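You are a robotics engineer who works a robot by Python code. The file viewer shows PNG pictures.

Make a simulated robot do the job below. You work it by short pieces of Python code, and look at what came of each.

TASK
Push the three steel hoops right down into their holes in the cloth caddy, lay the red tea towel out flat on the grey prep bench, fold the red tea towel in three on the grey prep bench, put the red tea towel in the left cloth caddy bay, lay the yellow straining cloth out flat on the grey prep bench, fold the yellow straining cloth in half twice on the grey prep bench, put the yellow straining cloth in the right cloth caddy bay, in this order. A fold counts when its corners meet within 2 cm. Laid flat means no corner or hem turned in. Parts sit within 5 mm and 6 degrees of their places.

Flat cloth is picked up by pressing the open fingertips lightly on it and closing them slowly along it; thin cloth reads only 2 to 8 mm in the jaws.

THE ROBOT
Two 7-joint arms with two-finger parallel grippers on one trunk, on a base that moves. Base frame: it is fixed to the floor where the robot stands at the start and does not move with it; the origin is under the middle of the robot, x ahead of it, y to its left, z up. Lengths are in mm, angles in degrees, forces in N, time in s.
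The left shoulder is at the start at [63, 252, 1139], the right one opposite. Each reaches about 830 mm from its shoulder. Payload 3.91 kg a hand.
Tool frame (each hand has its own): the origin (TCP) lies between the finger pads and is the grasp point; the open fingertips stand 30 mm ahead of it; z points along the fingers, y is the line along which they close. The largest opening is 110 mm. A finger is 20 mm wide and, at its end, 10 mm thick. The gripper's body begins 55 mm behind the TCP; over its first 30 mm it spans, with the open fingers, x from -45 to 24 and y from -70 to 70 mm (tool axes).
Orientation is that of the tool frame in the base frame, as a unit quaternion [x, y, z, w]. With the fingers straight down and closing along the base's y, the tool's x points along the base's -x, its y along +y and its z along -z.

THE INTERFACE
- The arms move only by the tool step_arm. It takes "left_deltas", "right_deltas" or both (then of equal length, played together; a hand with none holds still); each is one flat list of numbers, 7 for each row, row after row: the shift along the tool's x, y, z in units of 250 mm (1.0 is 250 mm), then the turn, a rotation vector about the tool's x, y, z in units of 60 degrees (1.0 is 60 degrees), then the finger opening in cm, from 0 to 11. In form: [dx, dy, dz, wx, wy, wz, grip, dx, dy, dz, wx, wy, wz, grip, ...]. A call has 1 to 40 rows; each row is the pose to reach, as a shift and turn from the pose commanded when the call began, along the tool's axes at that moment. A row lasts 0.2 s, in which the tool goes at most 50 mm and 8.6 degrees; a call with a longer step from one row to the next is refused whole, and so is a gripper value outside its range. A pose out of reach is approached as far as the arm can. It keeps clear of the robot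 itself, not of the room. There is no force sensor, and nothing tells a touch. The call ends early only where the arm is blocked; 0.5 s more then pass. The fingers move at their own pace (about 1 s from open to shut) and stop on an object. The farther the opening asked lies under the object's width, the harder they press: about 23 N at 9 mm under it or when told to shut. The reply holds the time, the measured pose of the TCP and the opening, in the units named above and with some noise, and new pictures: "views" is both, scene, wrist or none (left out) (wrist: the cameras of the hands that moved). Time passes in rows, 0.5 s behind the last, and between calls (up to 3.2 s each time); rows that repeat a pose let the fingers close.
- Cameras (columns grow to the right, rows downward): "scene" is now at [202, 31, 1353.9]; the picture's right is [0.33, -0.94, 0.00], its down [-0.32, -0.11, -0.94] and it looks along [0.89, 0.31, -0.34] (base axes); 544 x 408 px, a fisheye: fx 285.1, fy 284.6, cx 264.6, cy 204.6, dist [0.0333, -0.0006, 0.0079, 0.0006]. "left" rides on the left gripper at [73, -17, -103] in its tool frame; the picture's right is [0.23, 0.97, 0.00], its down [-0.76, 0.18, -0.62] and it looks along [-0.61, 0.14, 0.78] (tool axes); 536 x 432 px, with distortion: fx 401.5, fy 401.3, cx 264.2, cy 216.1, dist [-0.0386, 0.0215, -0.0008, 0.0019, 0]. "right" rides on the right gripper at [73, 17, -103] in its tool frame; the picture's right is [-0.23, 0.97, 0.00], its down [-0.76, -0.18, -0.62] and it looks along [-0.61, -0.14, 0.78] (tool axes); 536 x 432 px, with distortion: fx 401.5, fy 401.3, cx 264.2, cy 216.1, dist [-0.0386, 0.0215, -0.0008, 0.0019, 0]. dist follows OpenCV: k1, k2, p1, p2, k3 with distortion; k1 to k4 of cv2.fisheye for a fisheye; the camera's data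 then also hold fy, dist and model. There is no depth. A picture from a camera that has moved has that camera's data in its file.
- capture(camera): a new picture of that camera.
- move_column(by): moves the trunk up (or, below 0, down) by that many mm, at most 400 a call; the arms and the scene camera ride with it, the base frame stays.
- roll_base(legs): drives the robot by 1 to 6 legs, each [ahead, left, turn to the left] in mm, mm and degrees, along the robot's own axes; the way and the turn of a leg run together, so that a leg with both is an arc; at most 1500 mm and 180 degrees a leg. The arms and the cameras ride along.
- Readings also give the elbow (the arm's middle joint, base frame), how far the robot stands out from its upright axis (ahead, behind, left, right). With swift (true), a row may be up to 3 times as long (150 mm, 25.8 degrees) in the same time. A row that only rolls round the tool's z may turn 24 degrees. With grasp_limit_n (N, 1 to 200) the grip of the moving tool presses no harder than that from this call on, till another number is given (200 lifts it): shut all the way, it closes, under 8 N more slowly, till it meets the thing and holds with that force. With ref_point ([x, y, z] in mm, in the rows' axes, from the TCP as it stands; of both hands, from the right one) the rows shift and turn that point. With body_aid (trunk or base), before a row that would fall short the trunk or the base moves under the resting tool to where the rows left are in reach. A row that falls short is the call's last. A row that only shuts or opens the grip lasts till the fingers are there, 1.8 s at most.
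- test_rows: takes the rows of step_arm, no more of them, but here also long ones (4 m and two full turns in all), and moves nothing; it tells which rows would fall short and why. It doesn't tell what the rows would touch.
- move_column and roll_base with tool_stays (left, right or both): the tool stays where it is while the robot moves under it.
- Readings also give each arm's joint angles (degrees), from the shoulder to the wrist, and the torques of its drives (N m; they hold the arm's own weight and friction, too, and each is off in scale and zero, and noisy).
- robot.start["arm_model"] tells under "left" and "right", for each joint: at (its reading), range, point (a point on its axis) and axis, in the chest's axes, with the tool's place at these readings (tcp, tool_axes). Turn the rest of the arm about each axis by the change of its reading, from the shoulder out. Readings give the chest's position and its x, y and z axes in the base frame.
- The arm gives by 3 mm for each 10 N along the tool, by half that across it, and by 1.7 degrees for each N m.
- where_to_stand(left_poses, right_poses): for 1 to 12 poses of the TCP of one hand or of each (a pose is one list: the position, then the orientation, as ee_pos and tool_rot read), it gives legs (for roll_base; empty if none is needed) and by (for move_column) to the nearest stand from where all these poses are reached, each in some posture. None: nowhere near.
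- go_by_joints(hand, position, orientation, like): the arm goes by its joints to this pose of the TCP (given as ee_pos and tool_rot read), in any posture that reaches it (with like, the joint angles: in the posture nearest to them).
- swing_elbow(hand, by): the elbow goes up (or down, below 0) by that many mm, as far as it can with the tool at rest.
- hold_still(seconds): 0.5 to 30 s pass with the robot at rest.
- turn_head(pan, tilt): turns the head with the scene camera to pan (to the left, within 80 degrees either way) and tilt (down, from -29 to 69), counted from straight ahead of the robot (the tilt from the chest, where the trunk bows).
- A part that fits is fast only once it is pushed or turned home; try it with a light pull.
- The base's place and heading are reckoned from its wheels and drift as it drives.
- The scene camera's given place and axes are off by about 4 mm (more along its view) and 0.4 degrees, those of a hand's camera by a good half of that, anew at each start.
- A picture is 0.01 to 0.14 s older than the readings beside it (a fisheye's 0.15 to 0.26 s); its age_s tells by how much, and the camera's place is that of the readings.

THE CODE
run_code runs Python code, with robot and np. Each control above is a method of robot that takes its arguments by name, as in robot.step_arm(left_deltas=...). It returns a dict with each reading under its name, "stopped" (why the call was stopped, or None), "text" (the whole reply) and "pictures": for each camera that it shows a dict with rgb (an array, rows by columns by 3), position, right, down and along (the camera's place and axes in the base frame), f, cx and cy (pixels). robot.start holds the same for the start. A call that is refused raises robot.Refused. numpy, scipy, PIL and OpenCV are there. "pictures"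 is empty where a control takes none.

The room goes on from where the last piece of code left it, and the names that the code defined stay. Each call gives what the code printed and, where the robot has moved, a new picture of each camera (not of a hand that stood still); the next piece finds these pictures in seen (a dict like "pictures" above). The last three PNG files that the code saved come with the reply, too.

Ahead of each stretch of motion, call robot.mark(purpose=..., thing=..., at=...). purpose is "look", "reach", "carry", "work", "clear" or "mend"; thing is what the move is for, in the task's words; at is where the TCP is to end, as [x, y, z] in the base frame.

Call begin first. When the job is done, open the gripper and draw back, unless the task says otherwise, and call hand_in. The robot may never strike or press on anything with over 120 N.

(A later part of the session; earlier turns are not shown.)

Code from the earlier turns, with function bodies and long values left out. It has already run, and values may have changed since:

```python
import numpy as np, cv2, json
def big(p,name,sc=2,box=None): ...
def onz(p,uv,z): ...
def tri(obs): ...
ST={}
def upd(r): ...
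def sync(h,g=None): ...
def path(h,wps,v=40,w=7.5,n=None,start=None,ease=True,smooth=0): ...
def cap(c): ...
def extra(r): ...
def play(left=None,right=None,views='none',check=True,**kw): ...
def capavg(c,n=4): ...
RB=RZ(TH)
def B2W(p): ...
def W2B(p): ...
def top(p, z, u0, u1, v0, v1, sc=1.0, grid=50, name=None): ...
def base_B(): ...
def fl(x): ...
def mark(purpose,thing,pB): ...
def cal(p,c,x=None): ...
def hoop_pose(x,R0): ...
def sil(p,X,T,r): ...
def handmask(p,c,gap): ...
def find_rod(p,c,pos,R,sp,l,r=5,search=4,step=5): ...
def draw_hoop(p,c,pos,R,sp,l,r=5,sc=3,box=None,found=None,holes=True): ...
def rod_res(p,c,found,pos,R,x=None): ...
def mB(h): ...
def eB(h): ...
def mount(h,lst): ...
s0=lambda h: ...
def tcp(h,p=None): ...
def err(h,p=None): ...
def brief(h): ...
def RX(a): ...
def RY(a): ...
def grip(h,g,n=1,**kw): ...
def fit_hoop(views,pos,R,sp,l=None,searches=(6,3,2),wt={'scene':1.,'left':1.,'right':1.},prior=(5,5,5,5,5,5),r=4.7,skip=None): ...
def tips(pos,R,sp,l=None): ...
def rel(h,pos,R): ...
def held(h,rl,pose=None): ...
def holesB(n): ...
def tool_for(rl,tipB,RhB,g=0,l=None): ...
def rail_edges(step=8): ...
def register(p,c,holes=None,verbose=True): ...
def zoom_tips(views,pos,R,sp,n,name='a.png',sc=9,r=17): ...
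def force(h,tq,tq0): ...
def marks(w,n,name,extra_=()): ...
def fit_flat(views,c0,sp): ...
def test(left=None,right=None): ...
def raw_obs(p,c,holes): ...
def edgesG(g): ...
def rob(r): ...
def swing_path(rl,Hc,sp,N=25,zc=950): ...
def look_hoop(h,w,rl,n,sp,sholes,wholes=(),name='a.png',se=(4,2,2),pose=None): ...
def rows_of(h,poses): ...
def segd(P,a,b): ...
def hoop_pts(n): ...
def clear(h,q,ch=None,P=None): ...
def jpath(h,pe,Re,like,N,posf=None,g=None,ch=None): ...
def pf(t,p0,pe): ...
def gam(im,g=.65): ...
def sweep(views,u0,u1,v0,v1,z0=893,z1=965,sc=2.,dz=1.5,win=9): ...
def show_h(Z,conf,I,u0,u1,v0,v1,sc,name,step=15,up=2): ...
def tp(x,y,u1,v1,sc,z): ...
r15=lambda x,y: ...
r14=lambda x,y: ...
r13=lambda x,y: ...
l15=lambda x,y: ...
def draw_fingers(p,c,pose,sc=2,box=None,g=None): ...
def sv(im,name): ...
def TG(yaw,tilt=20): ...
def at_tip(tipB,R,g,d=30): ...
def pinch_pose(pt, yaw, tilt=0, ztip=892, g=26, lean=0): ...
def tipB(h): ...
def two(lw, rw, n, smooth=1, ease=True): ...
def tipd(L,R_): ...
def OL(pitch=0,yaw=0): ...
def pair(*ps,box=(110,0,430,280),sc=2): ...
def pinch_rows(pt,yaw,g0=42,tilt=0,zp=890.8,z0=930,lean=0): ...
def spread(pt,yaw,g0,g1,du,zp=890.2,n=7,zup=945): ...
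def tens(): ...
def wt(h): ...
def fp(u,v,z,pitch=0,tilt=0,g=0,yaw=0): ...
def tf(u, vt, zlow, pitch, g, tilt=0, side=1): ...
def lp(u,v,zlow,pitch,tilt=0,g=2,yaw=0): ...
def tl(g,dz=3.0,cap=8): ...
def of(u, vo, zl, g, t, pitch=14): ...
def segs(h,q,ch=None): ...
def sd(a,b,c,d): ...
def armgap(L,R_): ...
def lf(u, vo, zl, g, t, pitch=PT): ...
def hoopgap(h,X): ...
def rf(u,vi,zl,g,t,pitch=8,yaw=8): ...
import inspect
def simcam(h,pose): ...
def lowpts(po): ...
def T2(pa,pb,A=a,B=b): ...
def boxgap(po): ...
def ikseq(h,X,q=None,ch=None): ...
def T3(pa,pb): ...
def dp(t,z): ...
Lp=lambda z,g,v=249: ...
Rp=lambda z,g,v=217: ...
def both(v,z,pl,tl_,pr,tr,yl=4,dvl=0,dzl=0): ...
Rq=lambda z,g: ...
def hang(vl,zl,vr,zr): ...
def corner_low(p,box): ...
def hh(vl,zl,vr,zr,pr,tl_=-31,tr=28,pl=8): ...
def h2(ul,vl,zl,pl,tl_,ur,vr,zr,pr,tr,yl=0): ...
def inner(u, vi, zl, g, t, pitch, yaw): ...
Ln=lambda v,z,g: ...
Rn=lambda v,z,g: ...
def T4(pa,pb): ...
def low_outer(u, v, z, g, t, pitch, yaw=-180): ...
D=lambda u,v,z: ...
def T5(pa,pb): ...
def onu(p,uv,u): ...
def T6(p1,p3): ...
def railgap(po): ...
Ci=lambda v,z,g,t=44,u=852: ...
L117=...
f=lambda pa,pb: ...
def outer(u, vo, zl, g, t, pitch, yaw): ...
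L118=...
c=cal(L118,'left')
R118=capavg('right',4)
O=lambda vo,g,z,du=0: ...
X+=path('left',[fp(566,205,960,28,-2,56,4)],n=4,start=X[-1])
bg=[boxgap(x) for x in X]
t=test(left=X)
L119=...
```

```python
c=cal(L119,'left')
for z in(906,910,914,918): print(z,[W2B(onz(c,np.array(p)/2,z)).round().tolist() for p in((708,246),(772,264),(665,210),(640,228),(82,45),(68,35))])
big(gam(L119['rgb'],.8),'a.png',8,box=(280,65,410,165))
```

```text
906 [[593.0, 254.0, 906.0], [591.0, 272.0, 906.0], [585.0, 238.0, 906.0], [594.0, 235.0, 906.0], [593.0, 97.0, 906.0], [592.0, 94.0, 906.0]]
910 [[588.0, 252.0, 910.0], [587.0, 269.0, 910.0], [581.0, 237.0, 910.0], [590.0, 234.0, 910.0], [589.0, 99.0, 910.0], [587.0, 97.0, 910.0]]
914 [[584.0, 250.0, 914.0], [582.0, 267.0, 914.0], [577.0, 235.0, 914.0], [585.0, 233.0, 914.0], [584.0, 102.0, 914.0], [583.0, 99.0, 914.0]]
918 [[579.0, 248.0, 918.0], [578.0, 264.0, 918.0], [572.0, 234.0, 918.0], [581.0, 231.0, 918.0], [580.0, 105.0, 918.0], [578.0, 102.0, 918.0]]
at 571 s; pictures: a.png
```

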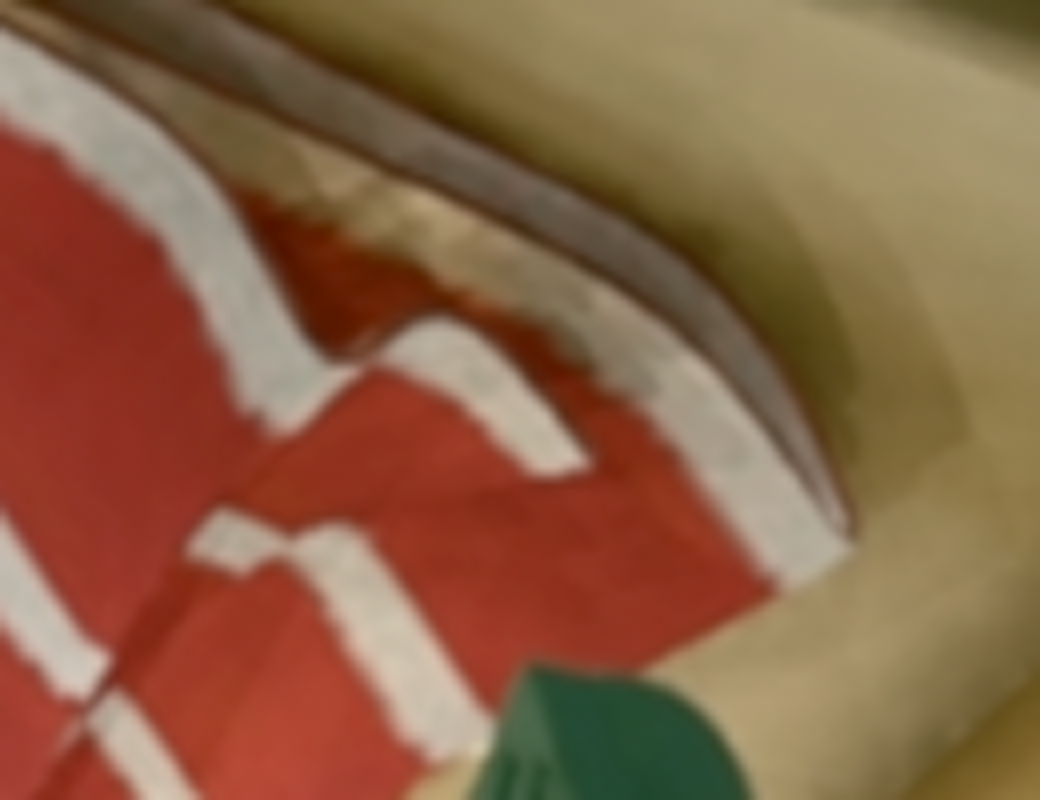

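```python
O=lambda vo,z,du=0: outer(595+du,vo,z,6,0,34,0)
X=path('left',[O(212,922,-6)],n=4,ease=False)+[O(212,z) for z in(913,907.5,906)]+[O(212+s,906) for s in(2,6,10,13,13)]+[O(225,911,-2),O(224,925,-10)]
X+=path('left',[fp(556,182,985,22,-6,60,2)],n=4,start=X[-1])
bg=[boxgap(x) for x in X];t=test(left=X);print(bg,t)
if min(bg)>=8 and 'every' in t:
    mark('mend','red tea towel',W2B(X[11][0]))
    r=play(left=X)
    L120=capavg('left',6);big(gam(L120['rgb'],.8),'a.png',2);top(cal(L120,'left'),911,550,680,70,300,4,10,'b.png')
```

```text
[42, 35, 29, 24, 22, 22, 22, 20, 16, 12, 9, 9, 9, 17, 26, 46, 65, 74] every row is in reach
at 575 s; pictures: scene, left, a.png, b.png
```

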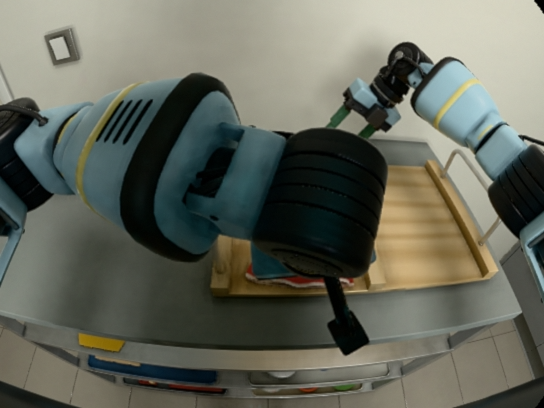

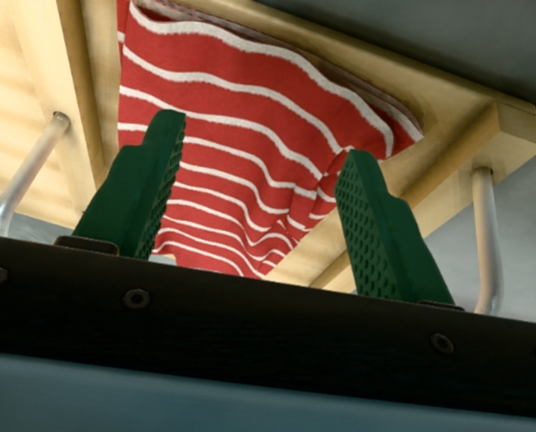

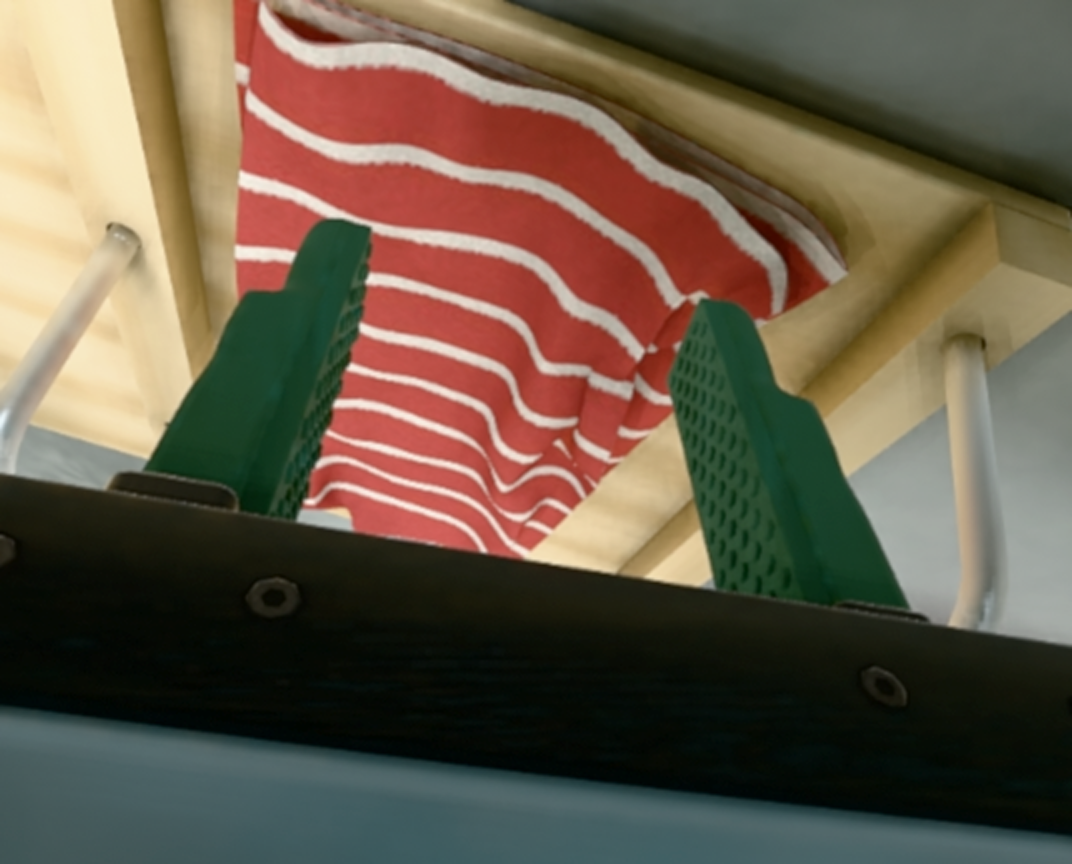

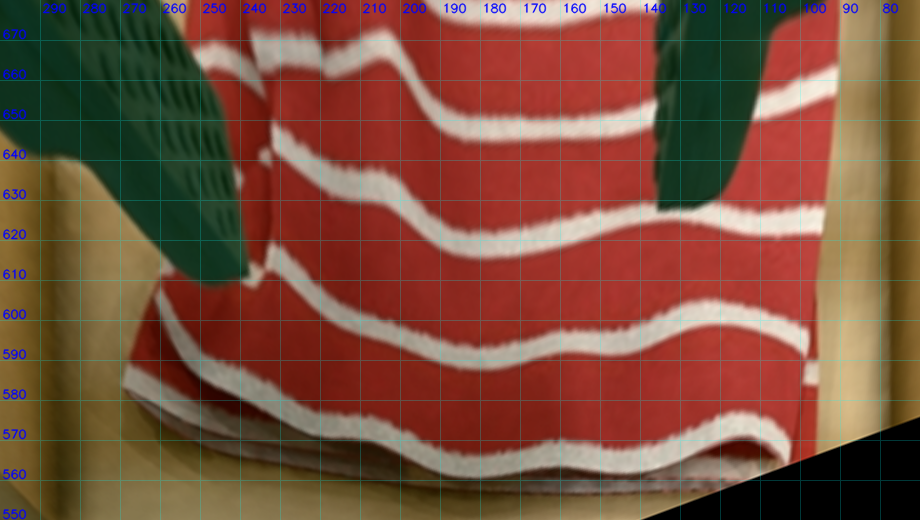

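```python
c=cal(L120,'left');print([W2B(onz(c,(392,156),z)).round().tolist() for z in(918,924,930,936)])
O=lambda vo,z,du=0: outer(589+du,vo,z,4,0,48,0)
X=path('left',[O(228,934,-8)],n=5,ease=False)+[O(234,925,-3),O(241,918),O(248,913),O(253,909),O(255,905),O(255,902.5),O(255,902.5),O(255,907,-2),O(255,917,-9),O(252,932,-20)]
X+=path('left',[fp(562,215,965,28,-2,56,4)],n=4,start=X[-1])
bg=[boxgap(x) for x in X];t=test(left=X);print(bg,t)
if min(bg)>=8 and 'every' in t:
    mark('mend','red tea towel',W2B(X[11][0]))
    r=play(left=X)
    L121=capavg('left',6);big(gam(L121['rgb'],.8),'a.png',2);top(cal(L121,'left'),911,550,680,70,300,4,10,'b.png')
```

```text
[[599.0, 259.0, 918.0], [593.0, 256.0, 924.0], [587.0, 253.0, 930.0], [581.0, 250.0, 936.0]]
[66, 57, 49, 41, 35, 26, 20, 20, 20, 21, 21, 21, 22, 28, 32, 34, 37, 41, 44] every row is in reach
at 579 s; pictures: scene, left, a.png, b.png
```

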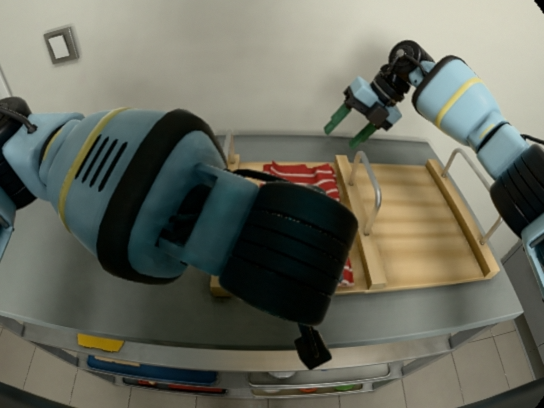

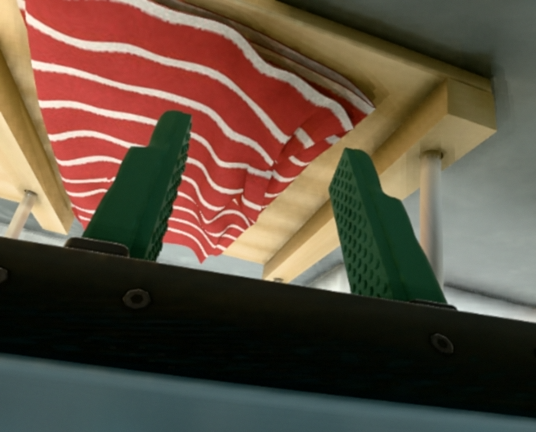

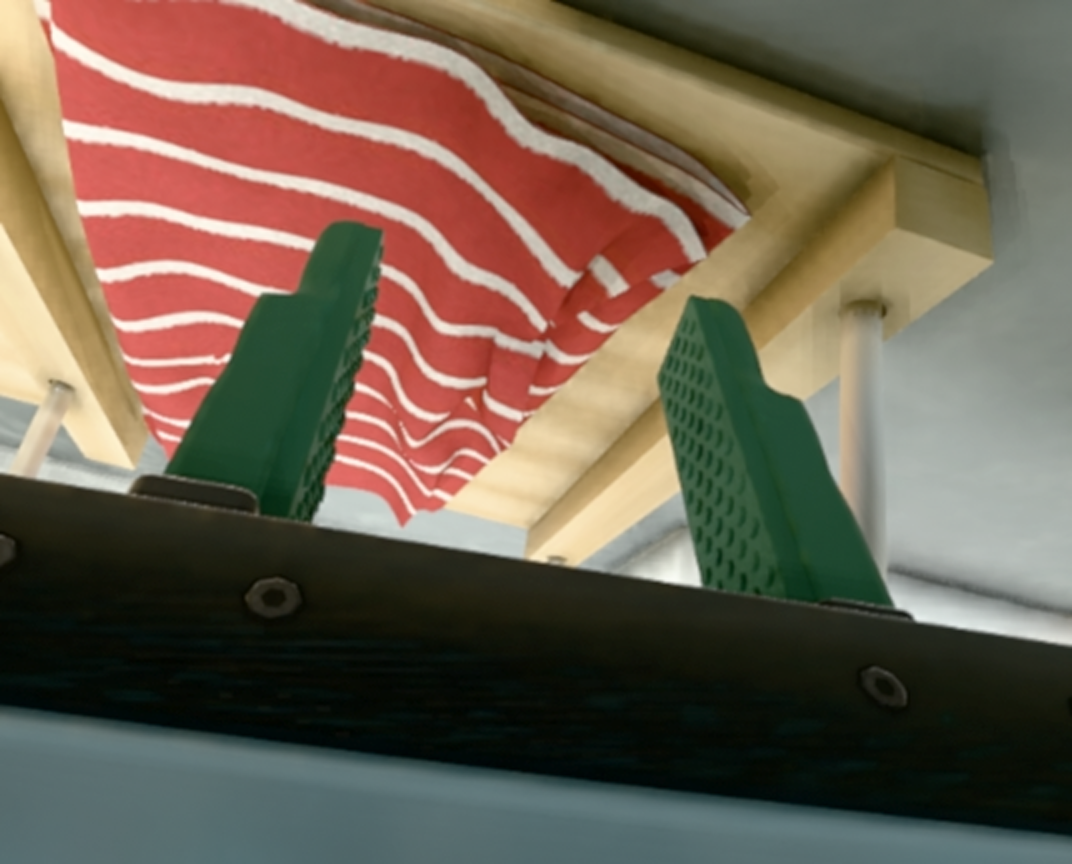

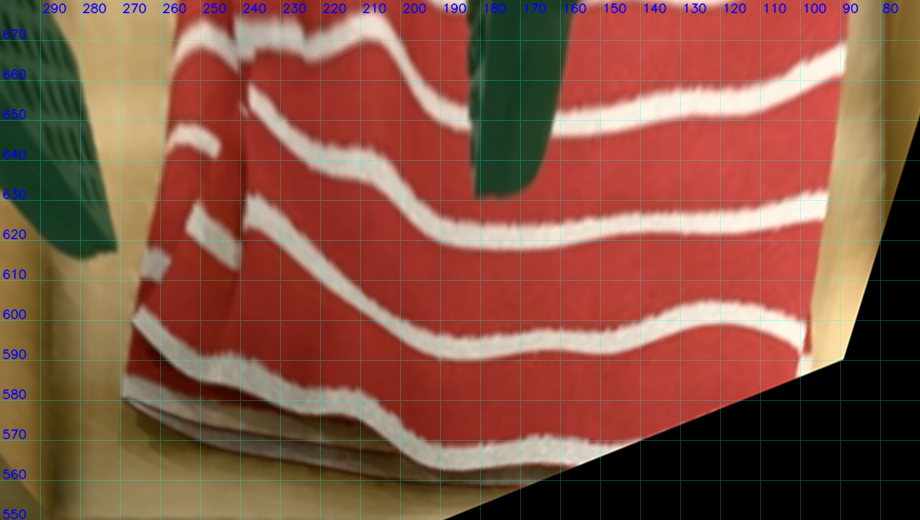

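```python
L=path('left',[fp(560,270,1050,26,-4,50,0),fp(600,440,1090,25,0,40,0)],v=45,w=8,smooth=1)
R_=path('right',[fp(850,70,1060,12,22,50,-180),fp(700,-30,1110,20,8,40,-180)],v=40,w=8,smooth=1)
n=max(len(L),len(R_))
L=path('left',[fp(560,270,1050,26,-4,50,0),fp(600,440,1090,25,0,40,0)],n=n,smooth=1);R_=path('right',[fp(850,70,1060,12,22,50,-180),fp(700,-30,1110,20,8,40,-180)],n=n,smooth=1)
ag=armgap(L,R_);t=test(L,R_);bg=[boxgap(x) for x in L+R_];print(n,ag,t,bg,hoopgap('left',L),hoopgap('right',R_))
if 'every' in t and min(a for a,b in ag)>10 and min(bg)>15:
    mark('clear','red tea towel',W2B(L[-1][0]))
    r=play(L,R_)
    S122=capavg('scene',6);big(gam(S122['rgb'],.7),'a.png',5,box=(190,130,400,310));top(cal(S122,'scene'),910,530,910,40,330,2.5,20,'c.png')
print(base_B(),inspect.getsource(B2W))
```

```text
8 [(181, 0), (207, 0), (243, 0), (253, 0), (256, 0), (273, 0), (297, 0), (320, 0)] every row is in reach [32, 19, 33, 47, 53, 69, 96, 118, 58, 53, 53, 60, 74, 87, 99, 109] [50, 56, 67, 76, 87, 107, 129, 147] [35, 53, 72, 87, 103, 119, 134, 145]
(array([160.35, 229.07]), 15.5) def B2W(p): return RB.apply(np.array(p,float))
at 582 s; pictures: scene, right, left, a.png, c.png
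```

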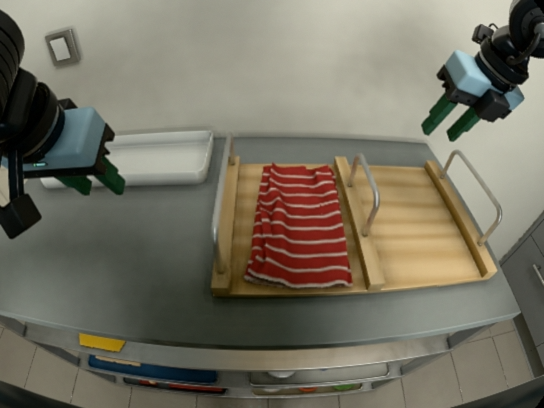

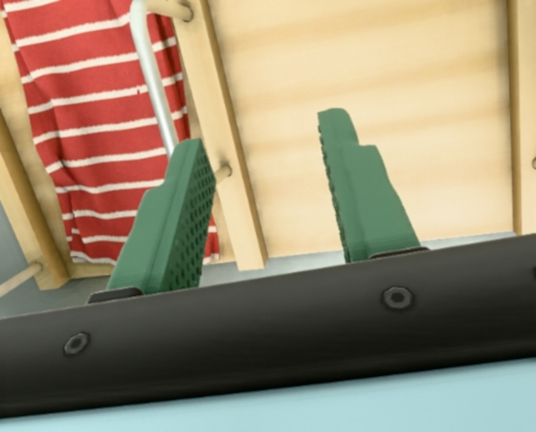

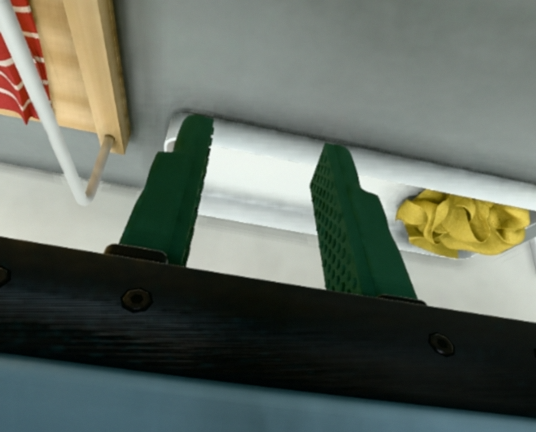

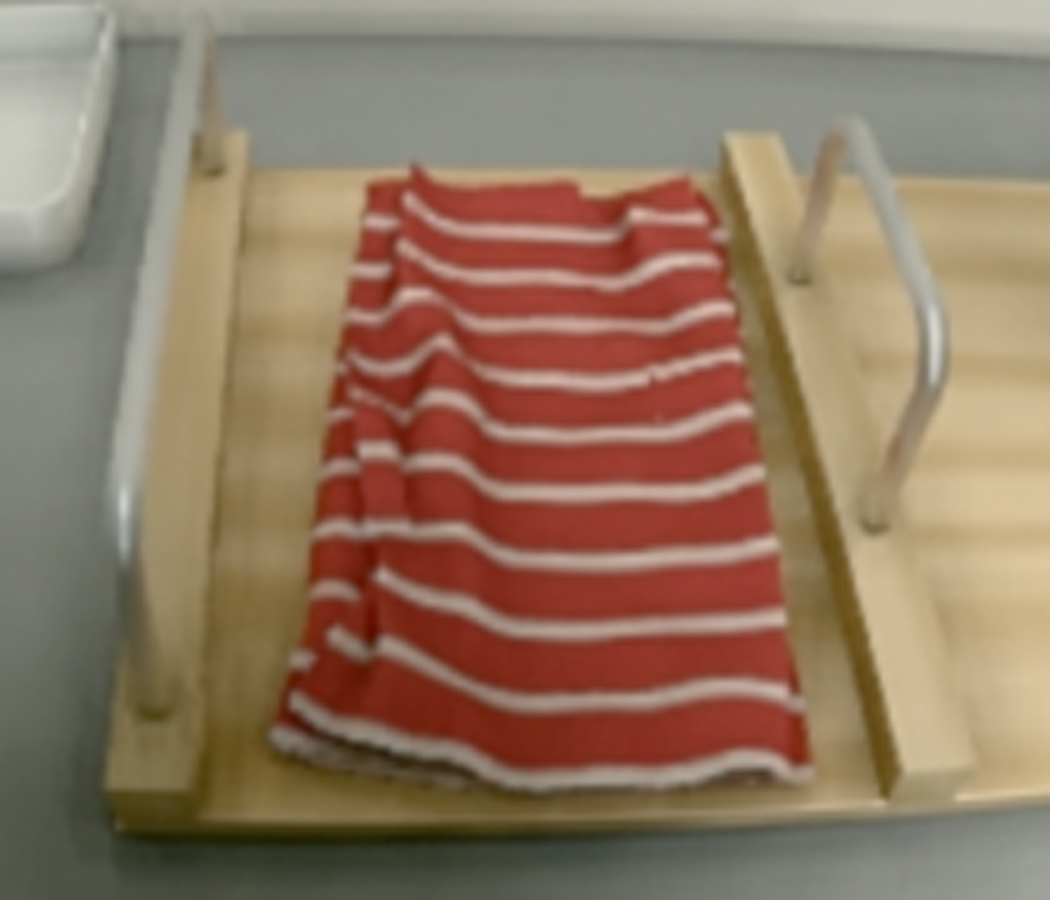

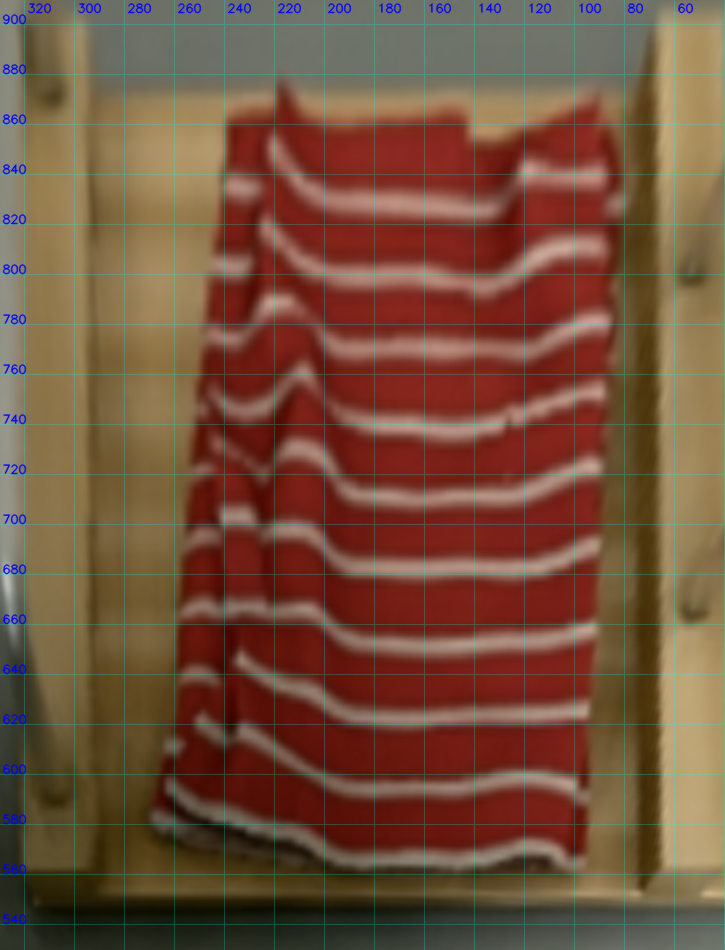

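```python
print(RB.as_euler('xyz',degrees=True))
mark('reach','yellow straining cloth',[600,830,1120])
r=upd(robot.roll_base(legs=[[0,391,0]]));print(extra(r),r['stopped'],base_B())
for h in('left','right'): sync(h);print(tipB(h))
S123=capavg('scene',6);L123=capavg('left',6)
big(gam(S123['rgb'],.7),'a.png',2);big(gam(S123['rgb'],.7),'b.png',8,box=(180,110,300,200));big(L123['rgb'],'c.png',2)
```

```text
[ 0.  0. 16.]
[] None (array([162.72, 624.44]), 16.2)
[ 599.27  829.79 1087.96]
[ 702.37  361.36 1111.83]
at 586 s; pictures: scene, right, left, a.png, b.png, c.png
```

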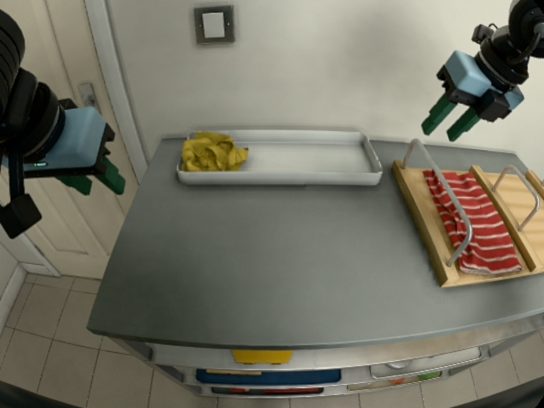

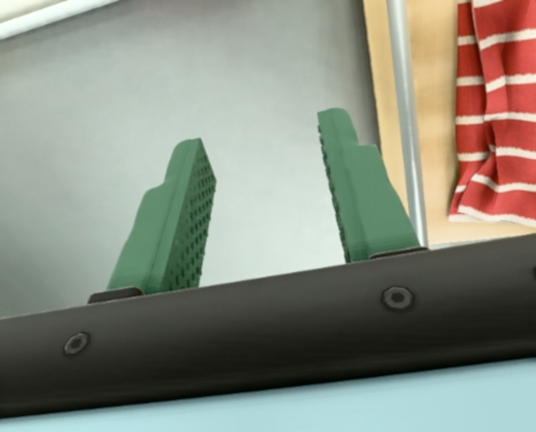

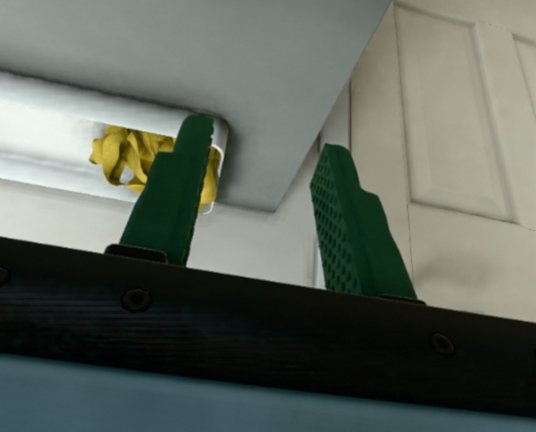

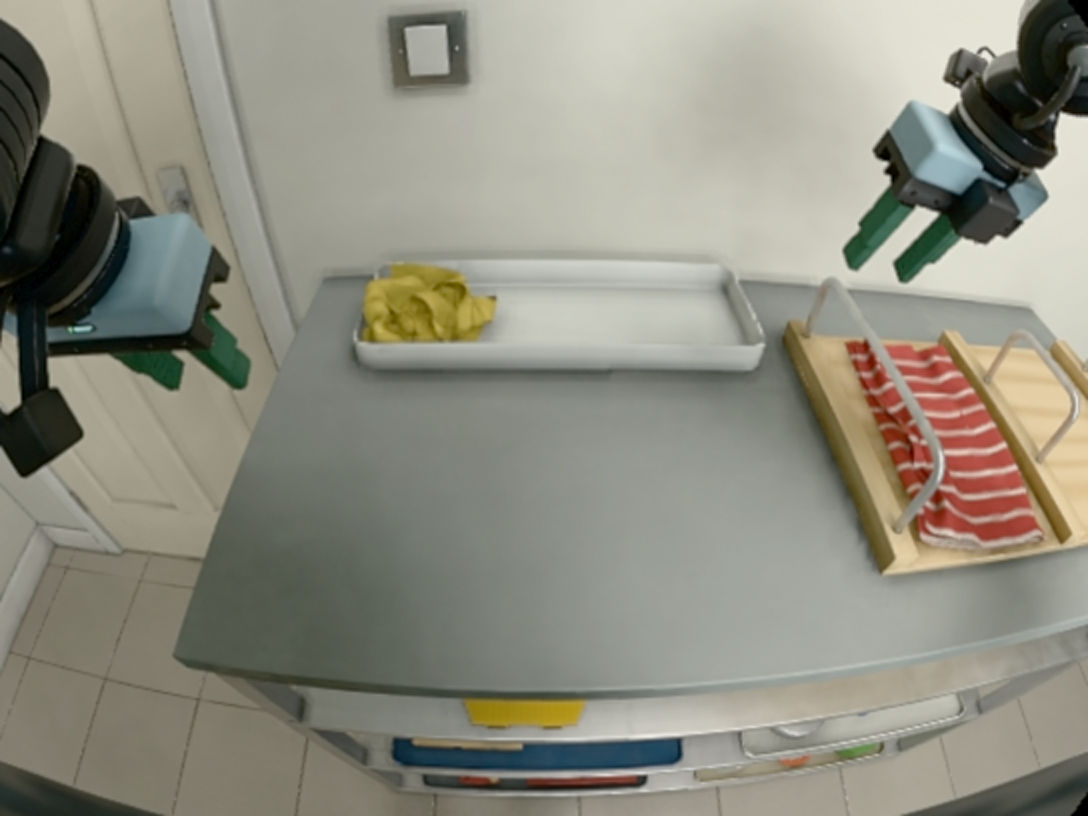

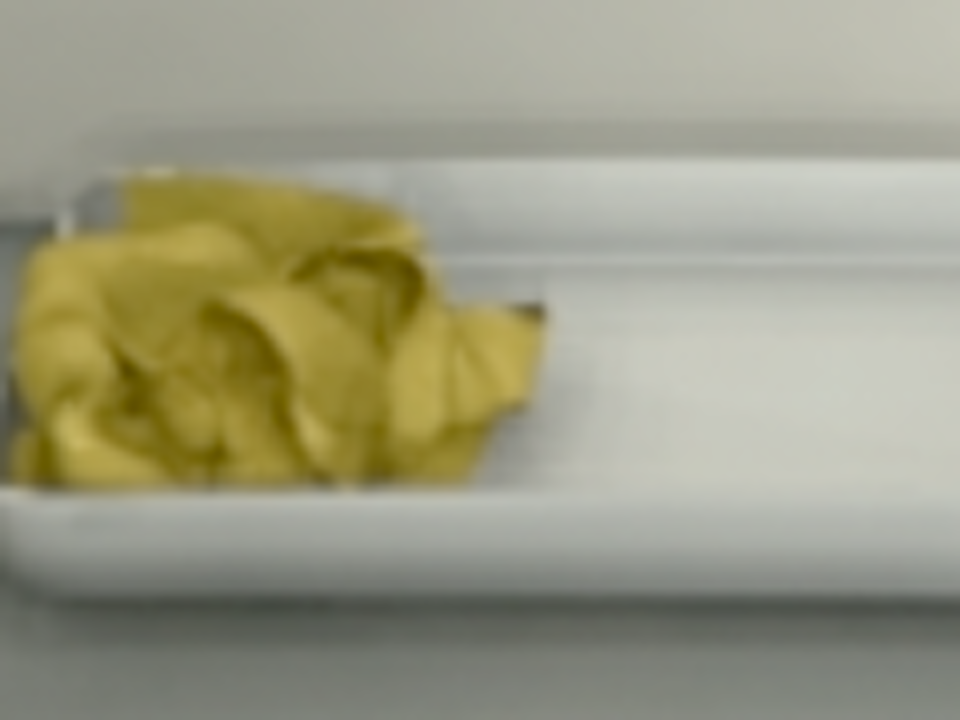

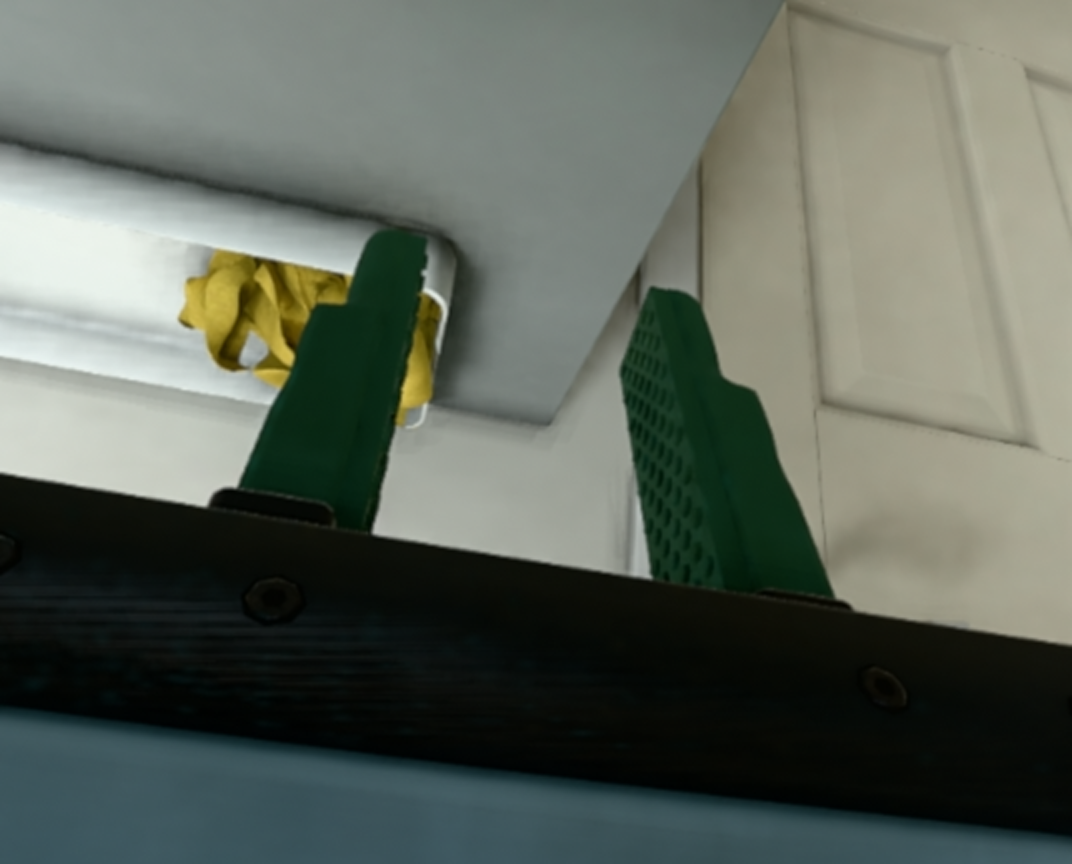

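```python
X=path('left',[fp(815,765,1020,8,0,90,0)],v=45,w=8)
print(len(X),test(left=X))
mark('reach','yellow straining cloth',W2B(X[-1][0]))
r=play(left=X)
L124=capavg('left',8)
big(L124['rgb'],'a.png',2);top(cal(L124,'left'),915,810,1010,640,860,5,20,'b.png');
```

```text
7 every row is in reach
at 588 s; pictures: scene, left, a.png, b.png
```

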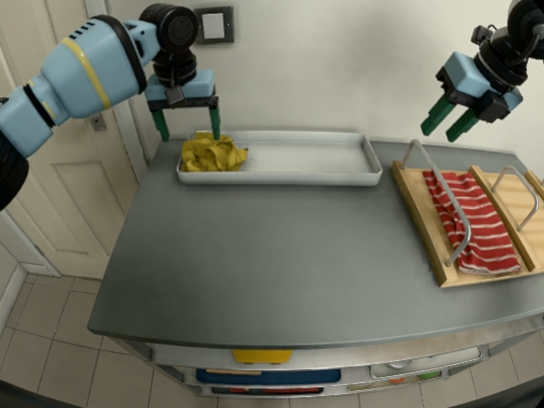

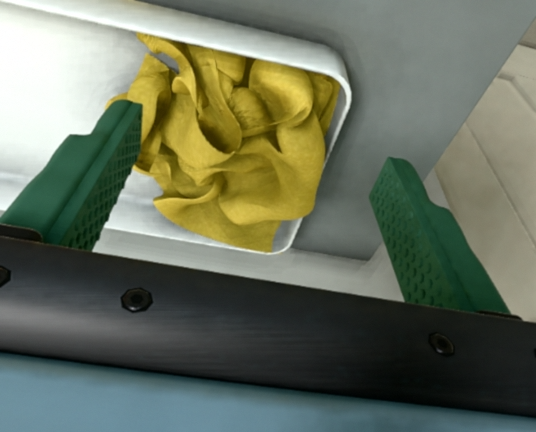

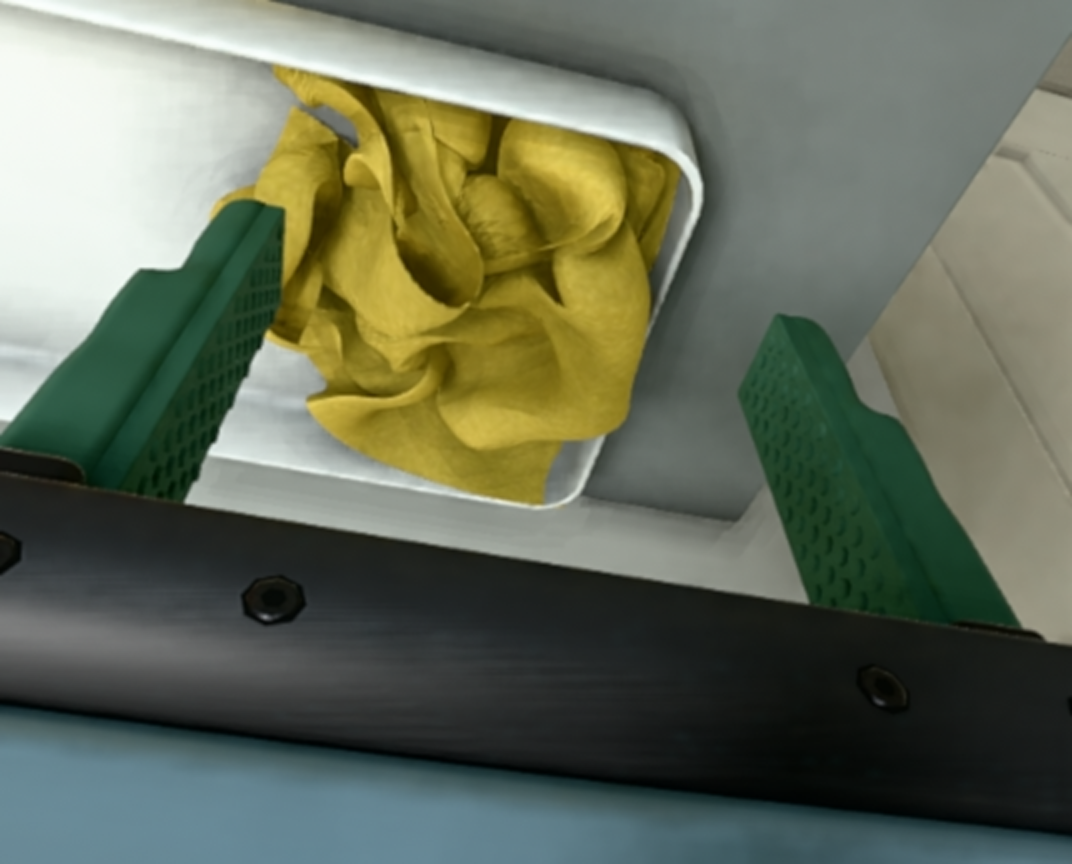

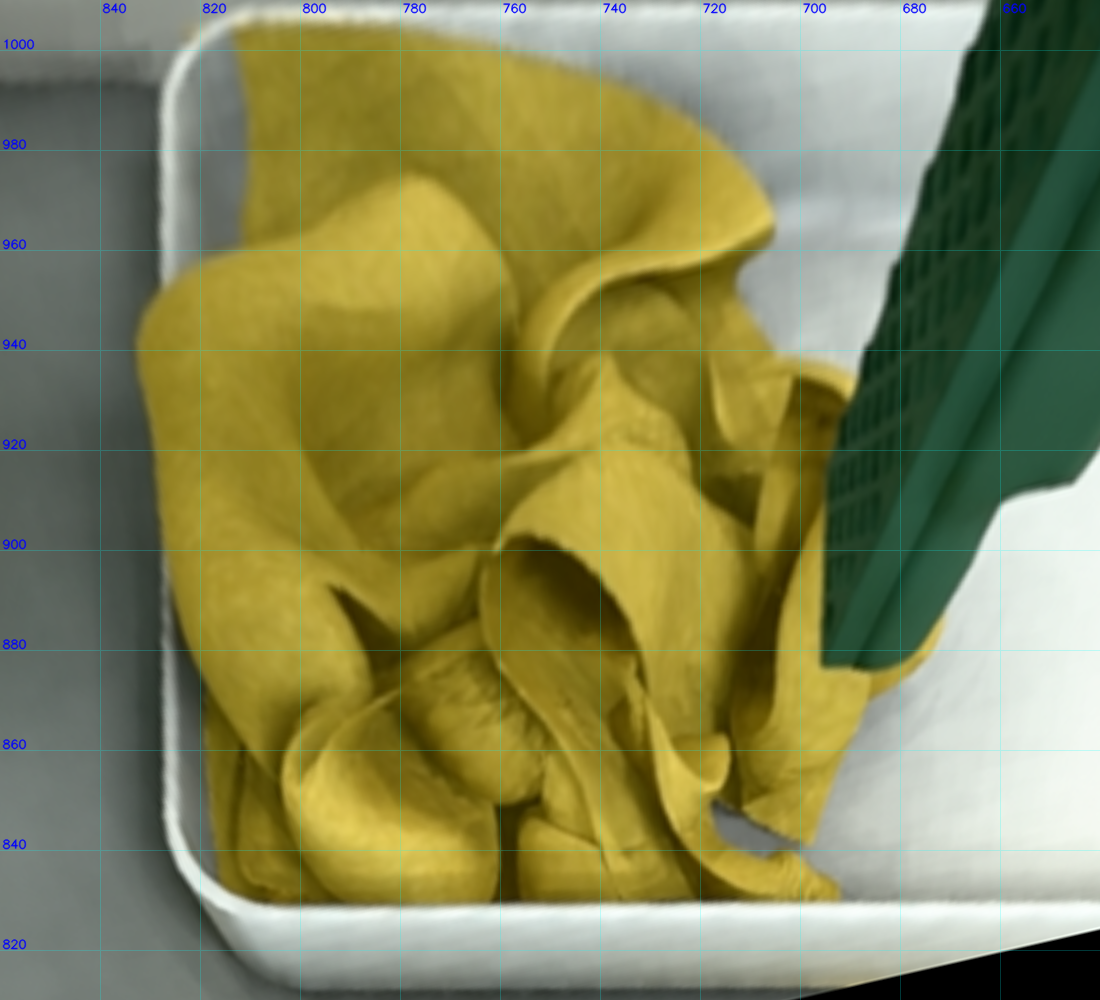

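```python
P=capavg('left',12);L124=P
im=P['rgb'][20:200,95:290].astype(float).mean(2)
e=np.clip((im-30)/(150-30),0,1)**.9*255
big(e.astype(np.uint8),'a.png',6)
big(L123['rgb'],'b.png',10,box=(80,115,180,205))
```

```text
at 588 s; pictures: a.png, b.png
```

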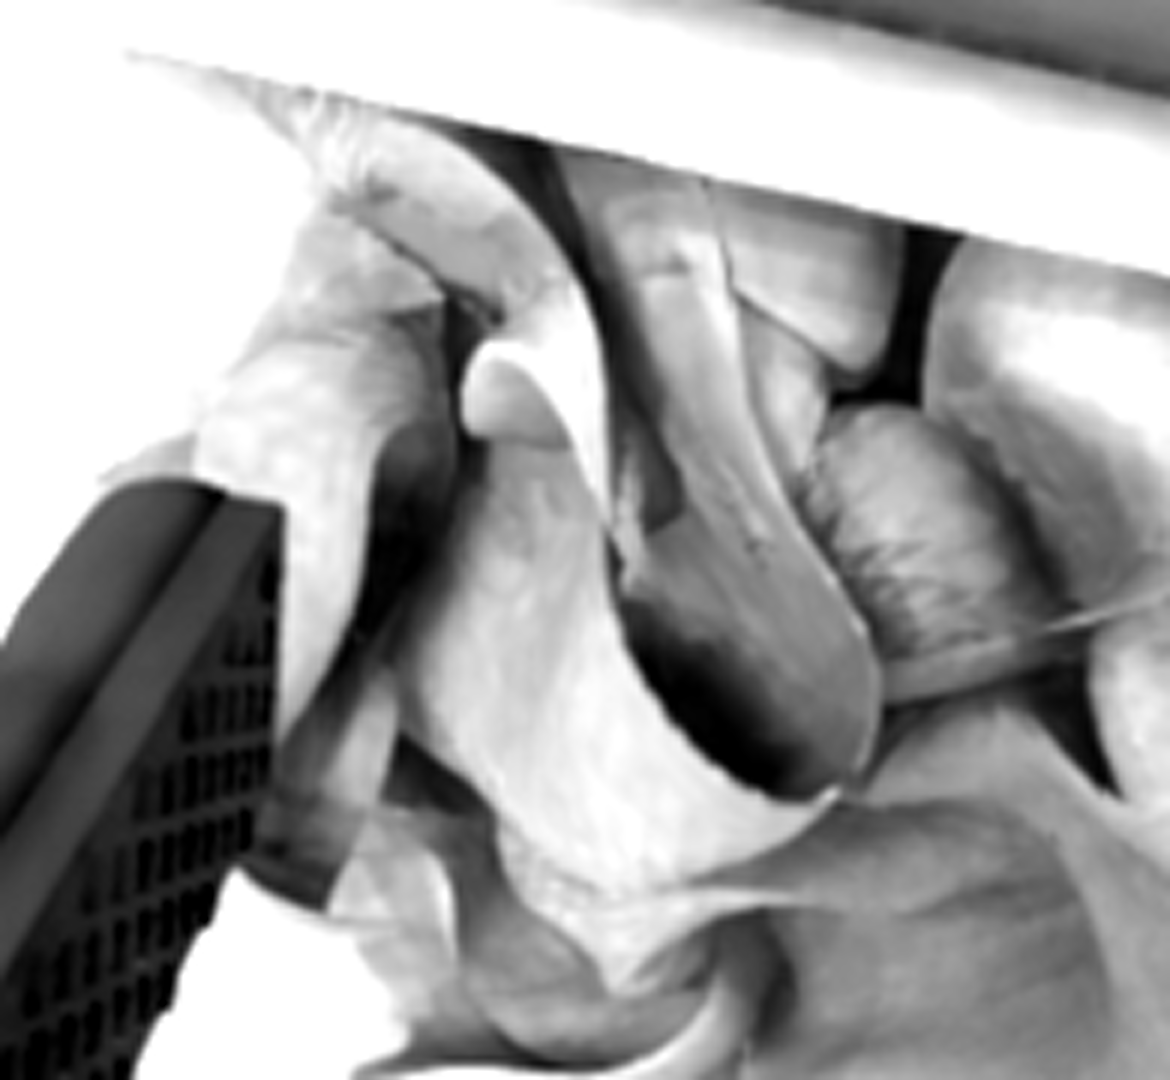

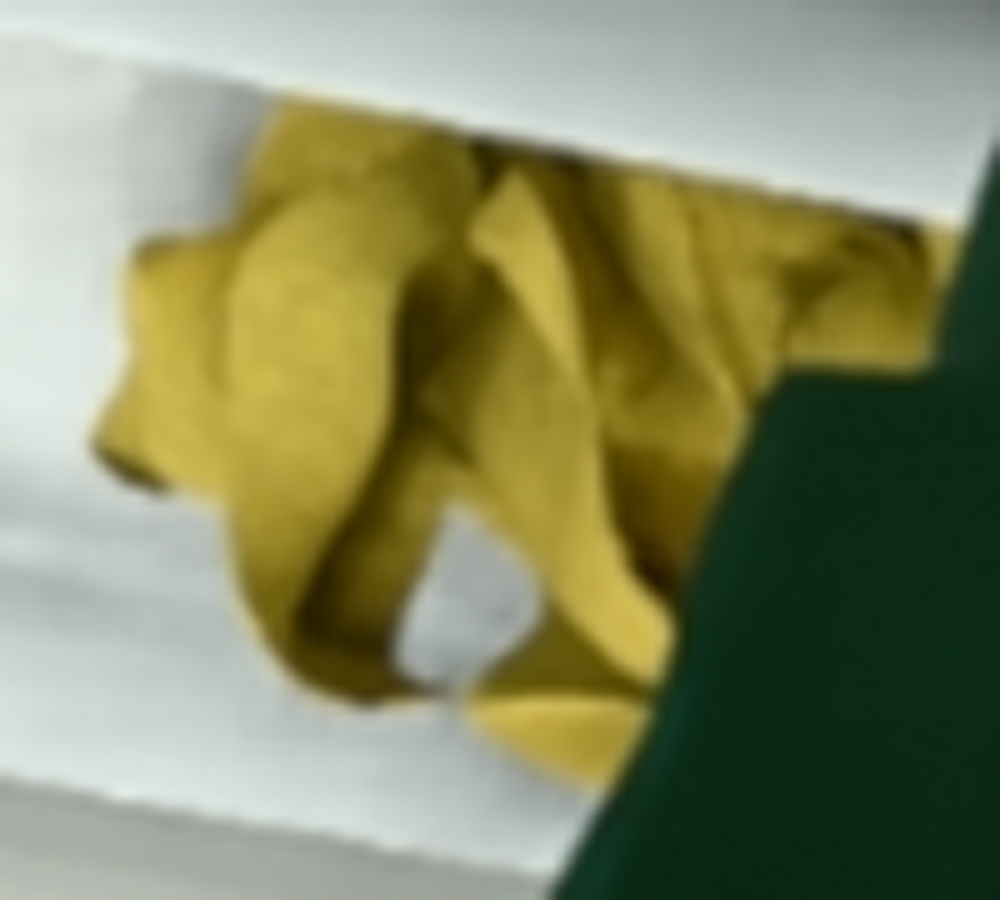

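```python
s=cal(S123,'scene');l=cal(L124,'left');l0=cal(L123,'left')
def T7(obs):
    X,e=tri(obs);return W2B(X).round(0).tolist(),[x.tolist() for x in e]
print('arch top',T7([(l,(234,152)),(s,np.array((212,303))/8+[180,110])]))
print('small tip',T7([(l,np.array((465,400))/6+[95,20])),(l0,np.array((472,238))/10+[80,115]))]))
print('far corner',T7([(l,(272,252)),(s,np.array((125,180))/8+[180,110])]))
print('hem mid',T7([(l,(200,125)),(s,np.array((285,365))/8+[180,110])]), T7([(l,(200,125)),(l0,np.array((608,520))/10+[80,115]))]))
for z in(915,925,935): print(z,[W2B(onz(l,p,z)).round().tolist() for p in((197,110),(200,125),(210,142),(234,152),(241,135),(225,105))])
```

```text
Traceback (most recent call last):
  File "code251", line 5
    print('small tip',T7([(l,np.array((465,400))/6+[95,20])),(l0,np.array((472,238))/10+[80,115]))]))
                                                           ^
SyntaxError: closing parenthesis ')' does not match opening parenthesis '['
at 588 s; pictures: none, as the robot has not moved
```

```python
s=cal(S123,'scene');l=cal(L124,'left');l0=cal(L123,'left')
def T7(*obs):
    X,e=tri(list(obs));return W2B(X).round(0).tolist(),[x.tolist() for x in e]
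ps=lambda x,y:np.array((x,y))/8+[180,110];p0_=lambda x,y:np.array((x,y))/10+[80,115];p1_=lambda x,y:np.array((x,y))/6+[95,20]
print('arch top',T7((l,(234,152)),(s,ps(212,303))))
print('small tip',T7((l,p1_(465,400)),(l0,p0_(472,238))))
print('far corner',T7((l,(272,252)),(s,ps(125,180))))
print('hem mid',T7((l,(200,125)),(s,ps(285,365))),T7((l,(200,125)),(l0,p0_(608,520))))
for z in(915,925,935): print(z,[W2B(onz(l,p,z)).round().tolist() for p in((197,110),(200,125),(210,142),(234,152),(241,135),(225,105))])
```

```text
arch top ([873.0, 757.0, 953.0], [[-4.8, 1.6], [-1.2, 0.7]])
small tip ([855.0, 716.0, 923.0], [[0.1, 0.0], [-0.1, -0.0]])
far corner ([1013.0, 814.0, 909.0], [[-2.0, 0.6], [-0.6, 0.3]])
hem mid ([871.0, 736.0, 935.0], [[-0.8, 0.4], [-0.2, 0.2]]) ([857.0, 738.0, 953.0], [[0.2, 0.1], [-0.1, -0.1]])
915 [[873.0, 732.0, 915.0], [884.0, 735.0, 915.0], [896.0, 743.0, 915.0], [900.0, 761.0, 915.0], [885.0, 763.0, 915.0], [865.0, 749.0, 915.0]]
925 [[866.0, 732.0, 925.0], [877.0, 736.0, 925.0], [889.0, 744.0, 925.0], [893.0, 761.0, 925.0], [878.0, 763.0, 925.0], [858.0, 749.0, 925.0]]
935 [[860.0, 733.0, 935.0], [870.0, 736.0, 935.0], [881.0, 744.0, 935.0], [885.0, 760.0, 935.0], [871.0, 762.0, 935.0], [852.0, 749.0, 935.0]]
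at 588 s; pictures: none, as the robot has not moved
```

```python
X=path('left',[fp(862,741,965,20,4,24,-8),fp(871,738,932,20,4,20,-8),fp(873,738,922,20,4,20,-8)],v=28,w=6,smooth=1)
X+=[fp(873,738,922,20,4,g,-8) for g in(12,5,0,0)]
Y=path('left',[fp(866,738,960,22,4,0,-6),fp(835,738,1060,28,0,0,0)],v=35,start=X[-1])
print(test(left=X+Y))
mark('reach','yellow straining cloth',W2B(X[-1][0]))
r=play(left=X);print(ST['left_finger_gap'])
if ST['left_finger_gap']>.5:
    mark('carry','yellow straining cloth',W2B(Y[-1][0]))
    r=play(left=Y);print(ST['left_finger_gap'])
big(gam(cap('scene')['rgb'],.7),'a.png',4,box=(120,30,340,210))
```

```text
every row is in reach
11.9
11.8
at 594 s; pictures: scene, left, a.png
```

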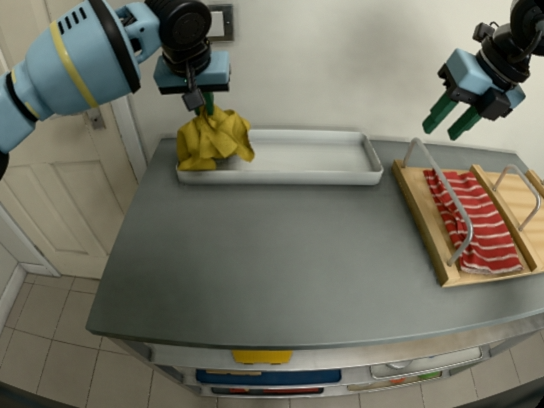

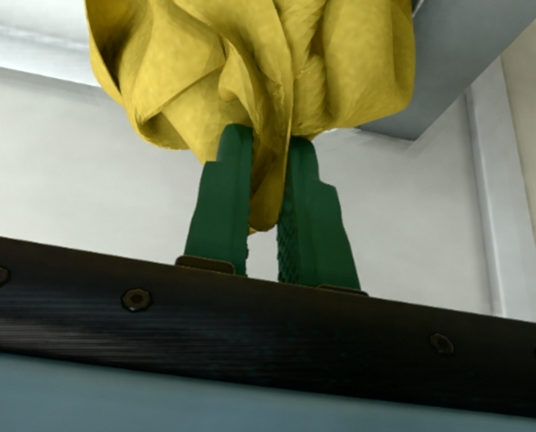

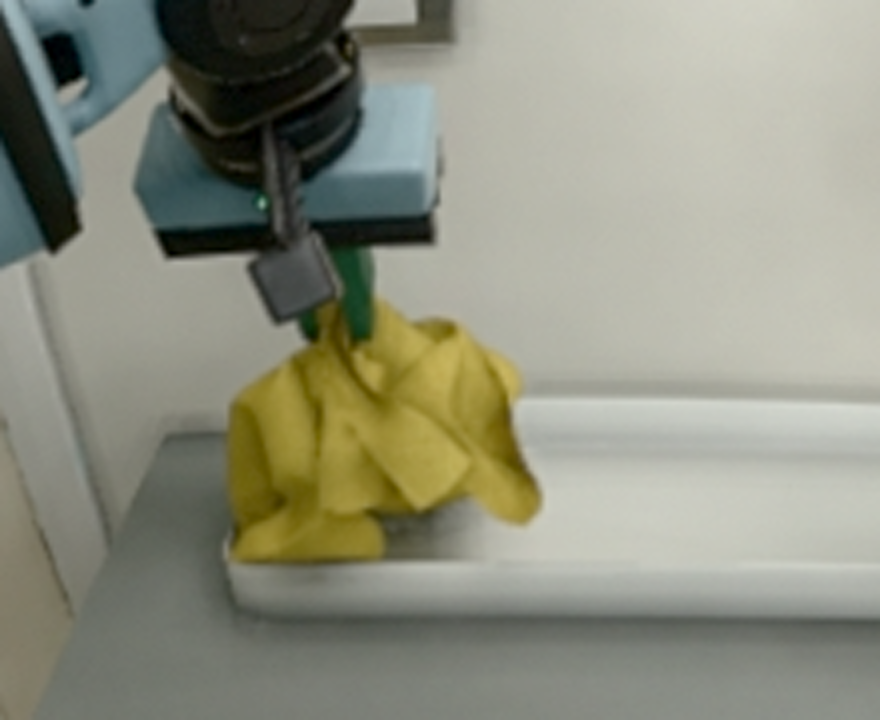

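```python
X=path('left',[fp(815,735,1150,32,0,0,0),fp(690,705,1190,32,-8,0,0)],v=40,smooth=1)
print(len(X),test(left=X))
mark('carry','yellow straining cloth',W2B(X[-1][0]))
r=play(left=X);print(ST['left_finger_gap'])
S125=capavg('scene',4);L125=capavg('left',3)
big(gam(S125['rgb'],.7),'a.png',5,box=(140,40,330,240));big(L125['rgb'],'b.png',2)
```

```text
7 every row is in reach
11.8
at 598 s; pictures: scene, left, a.png, b.png
```

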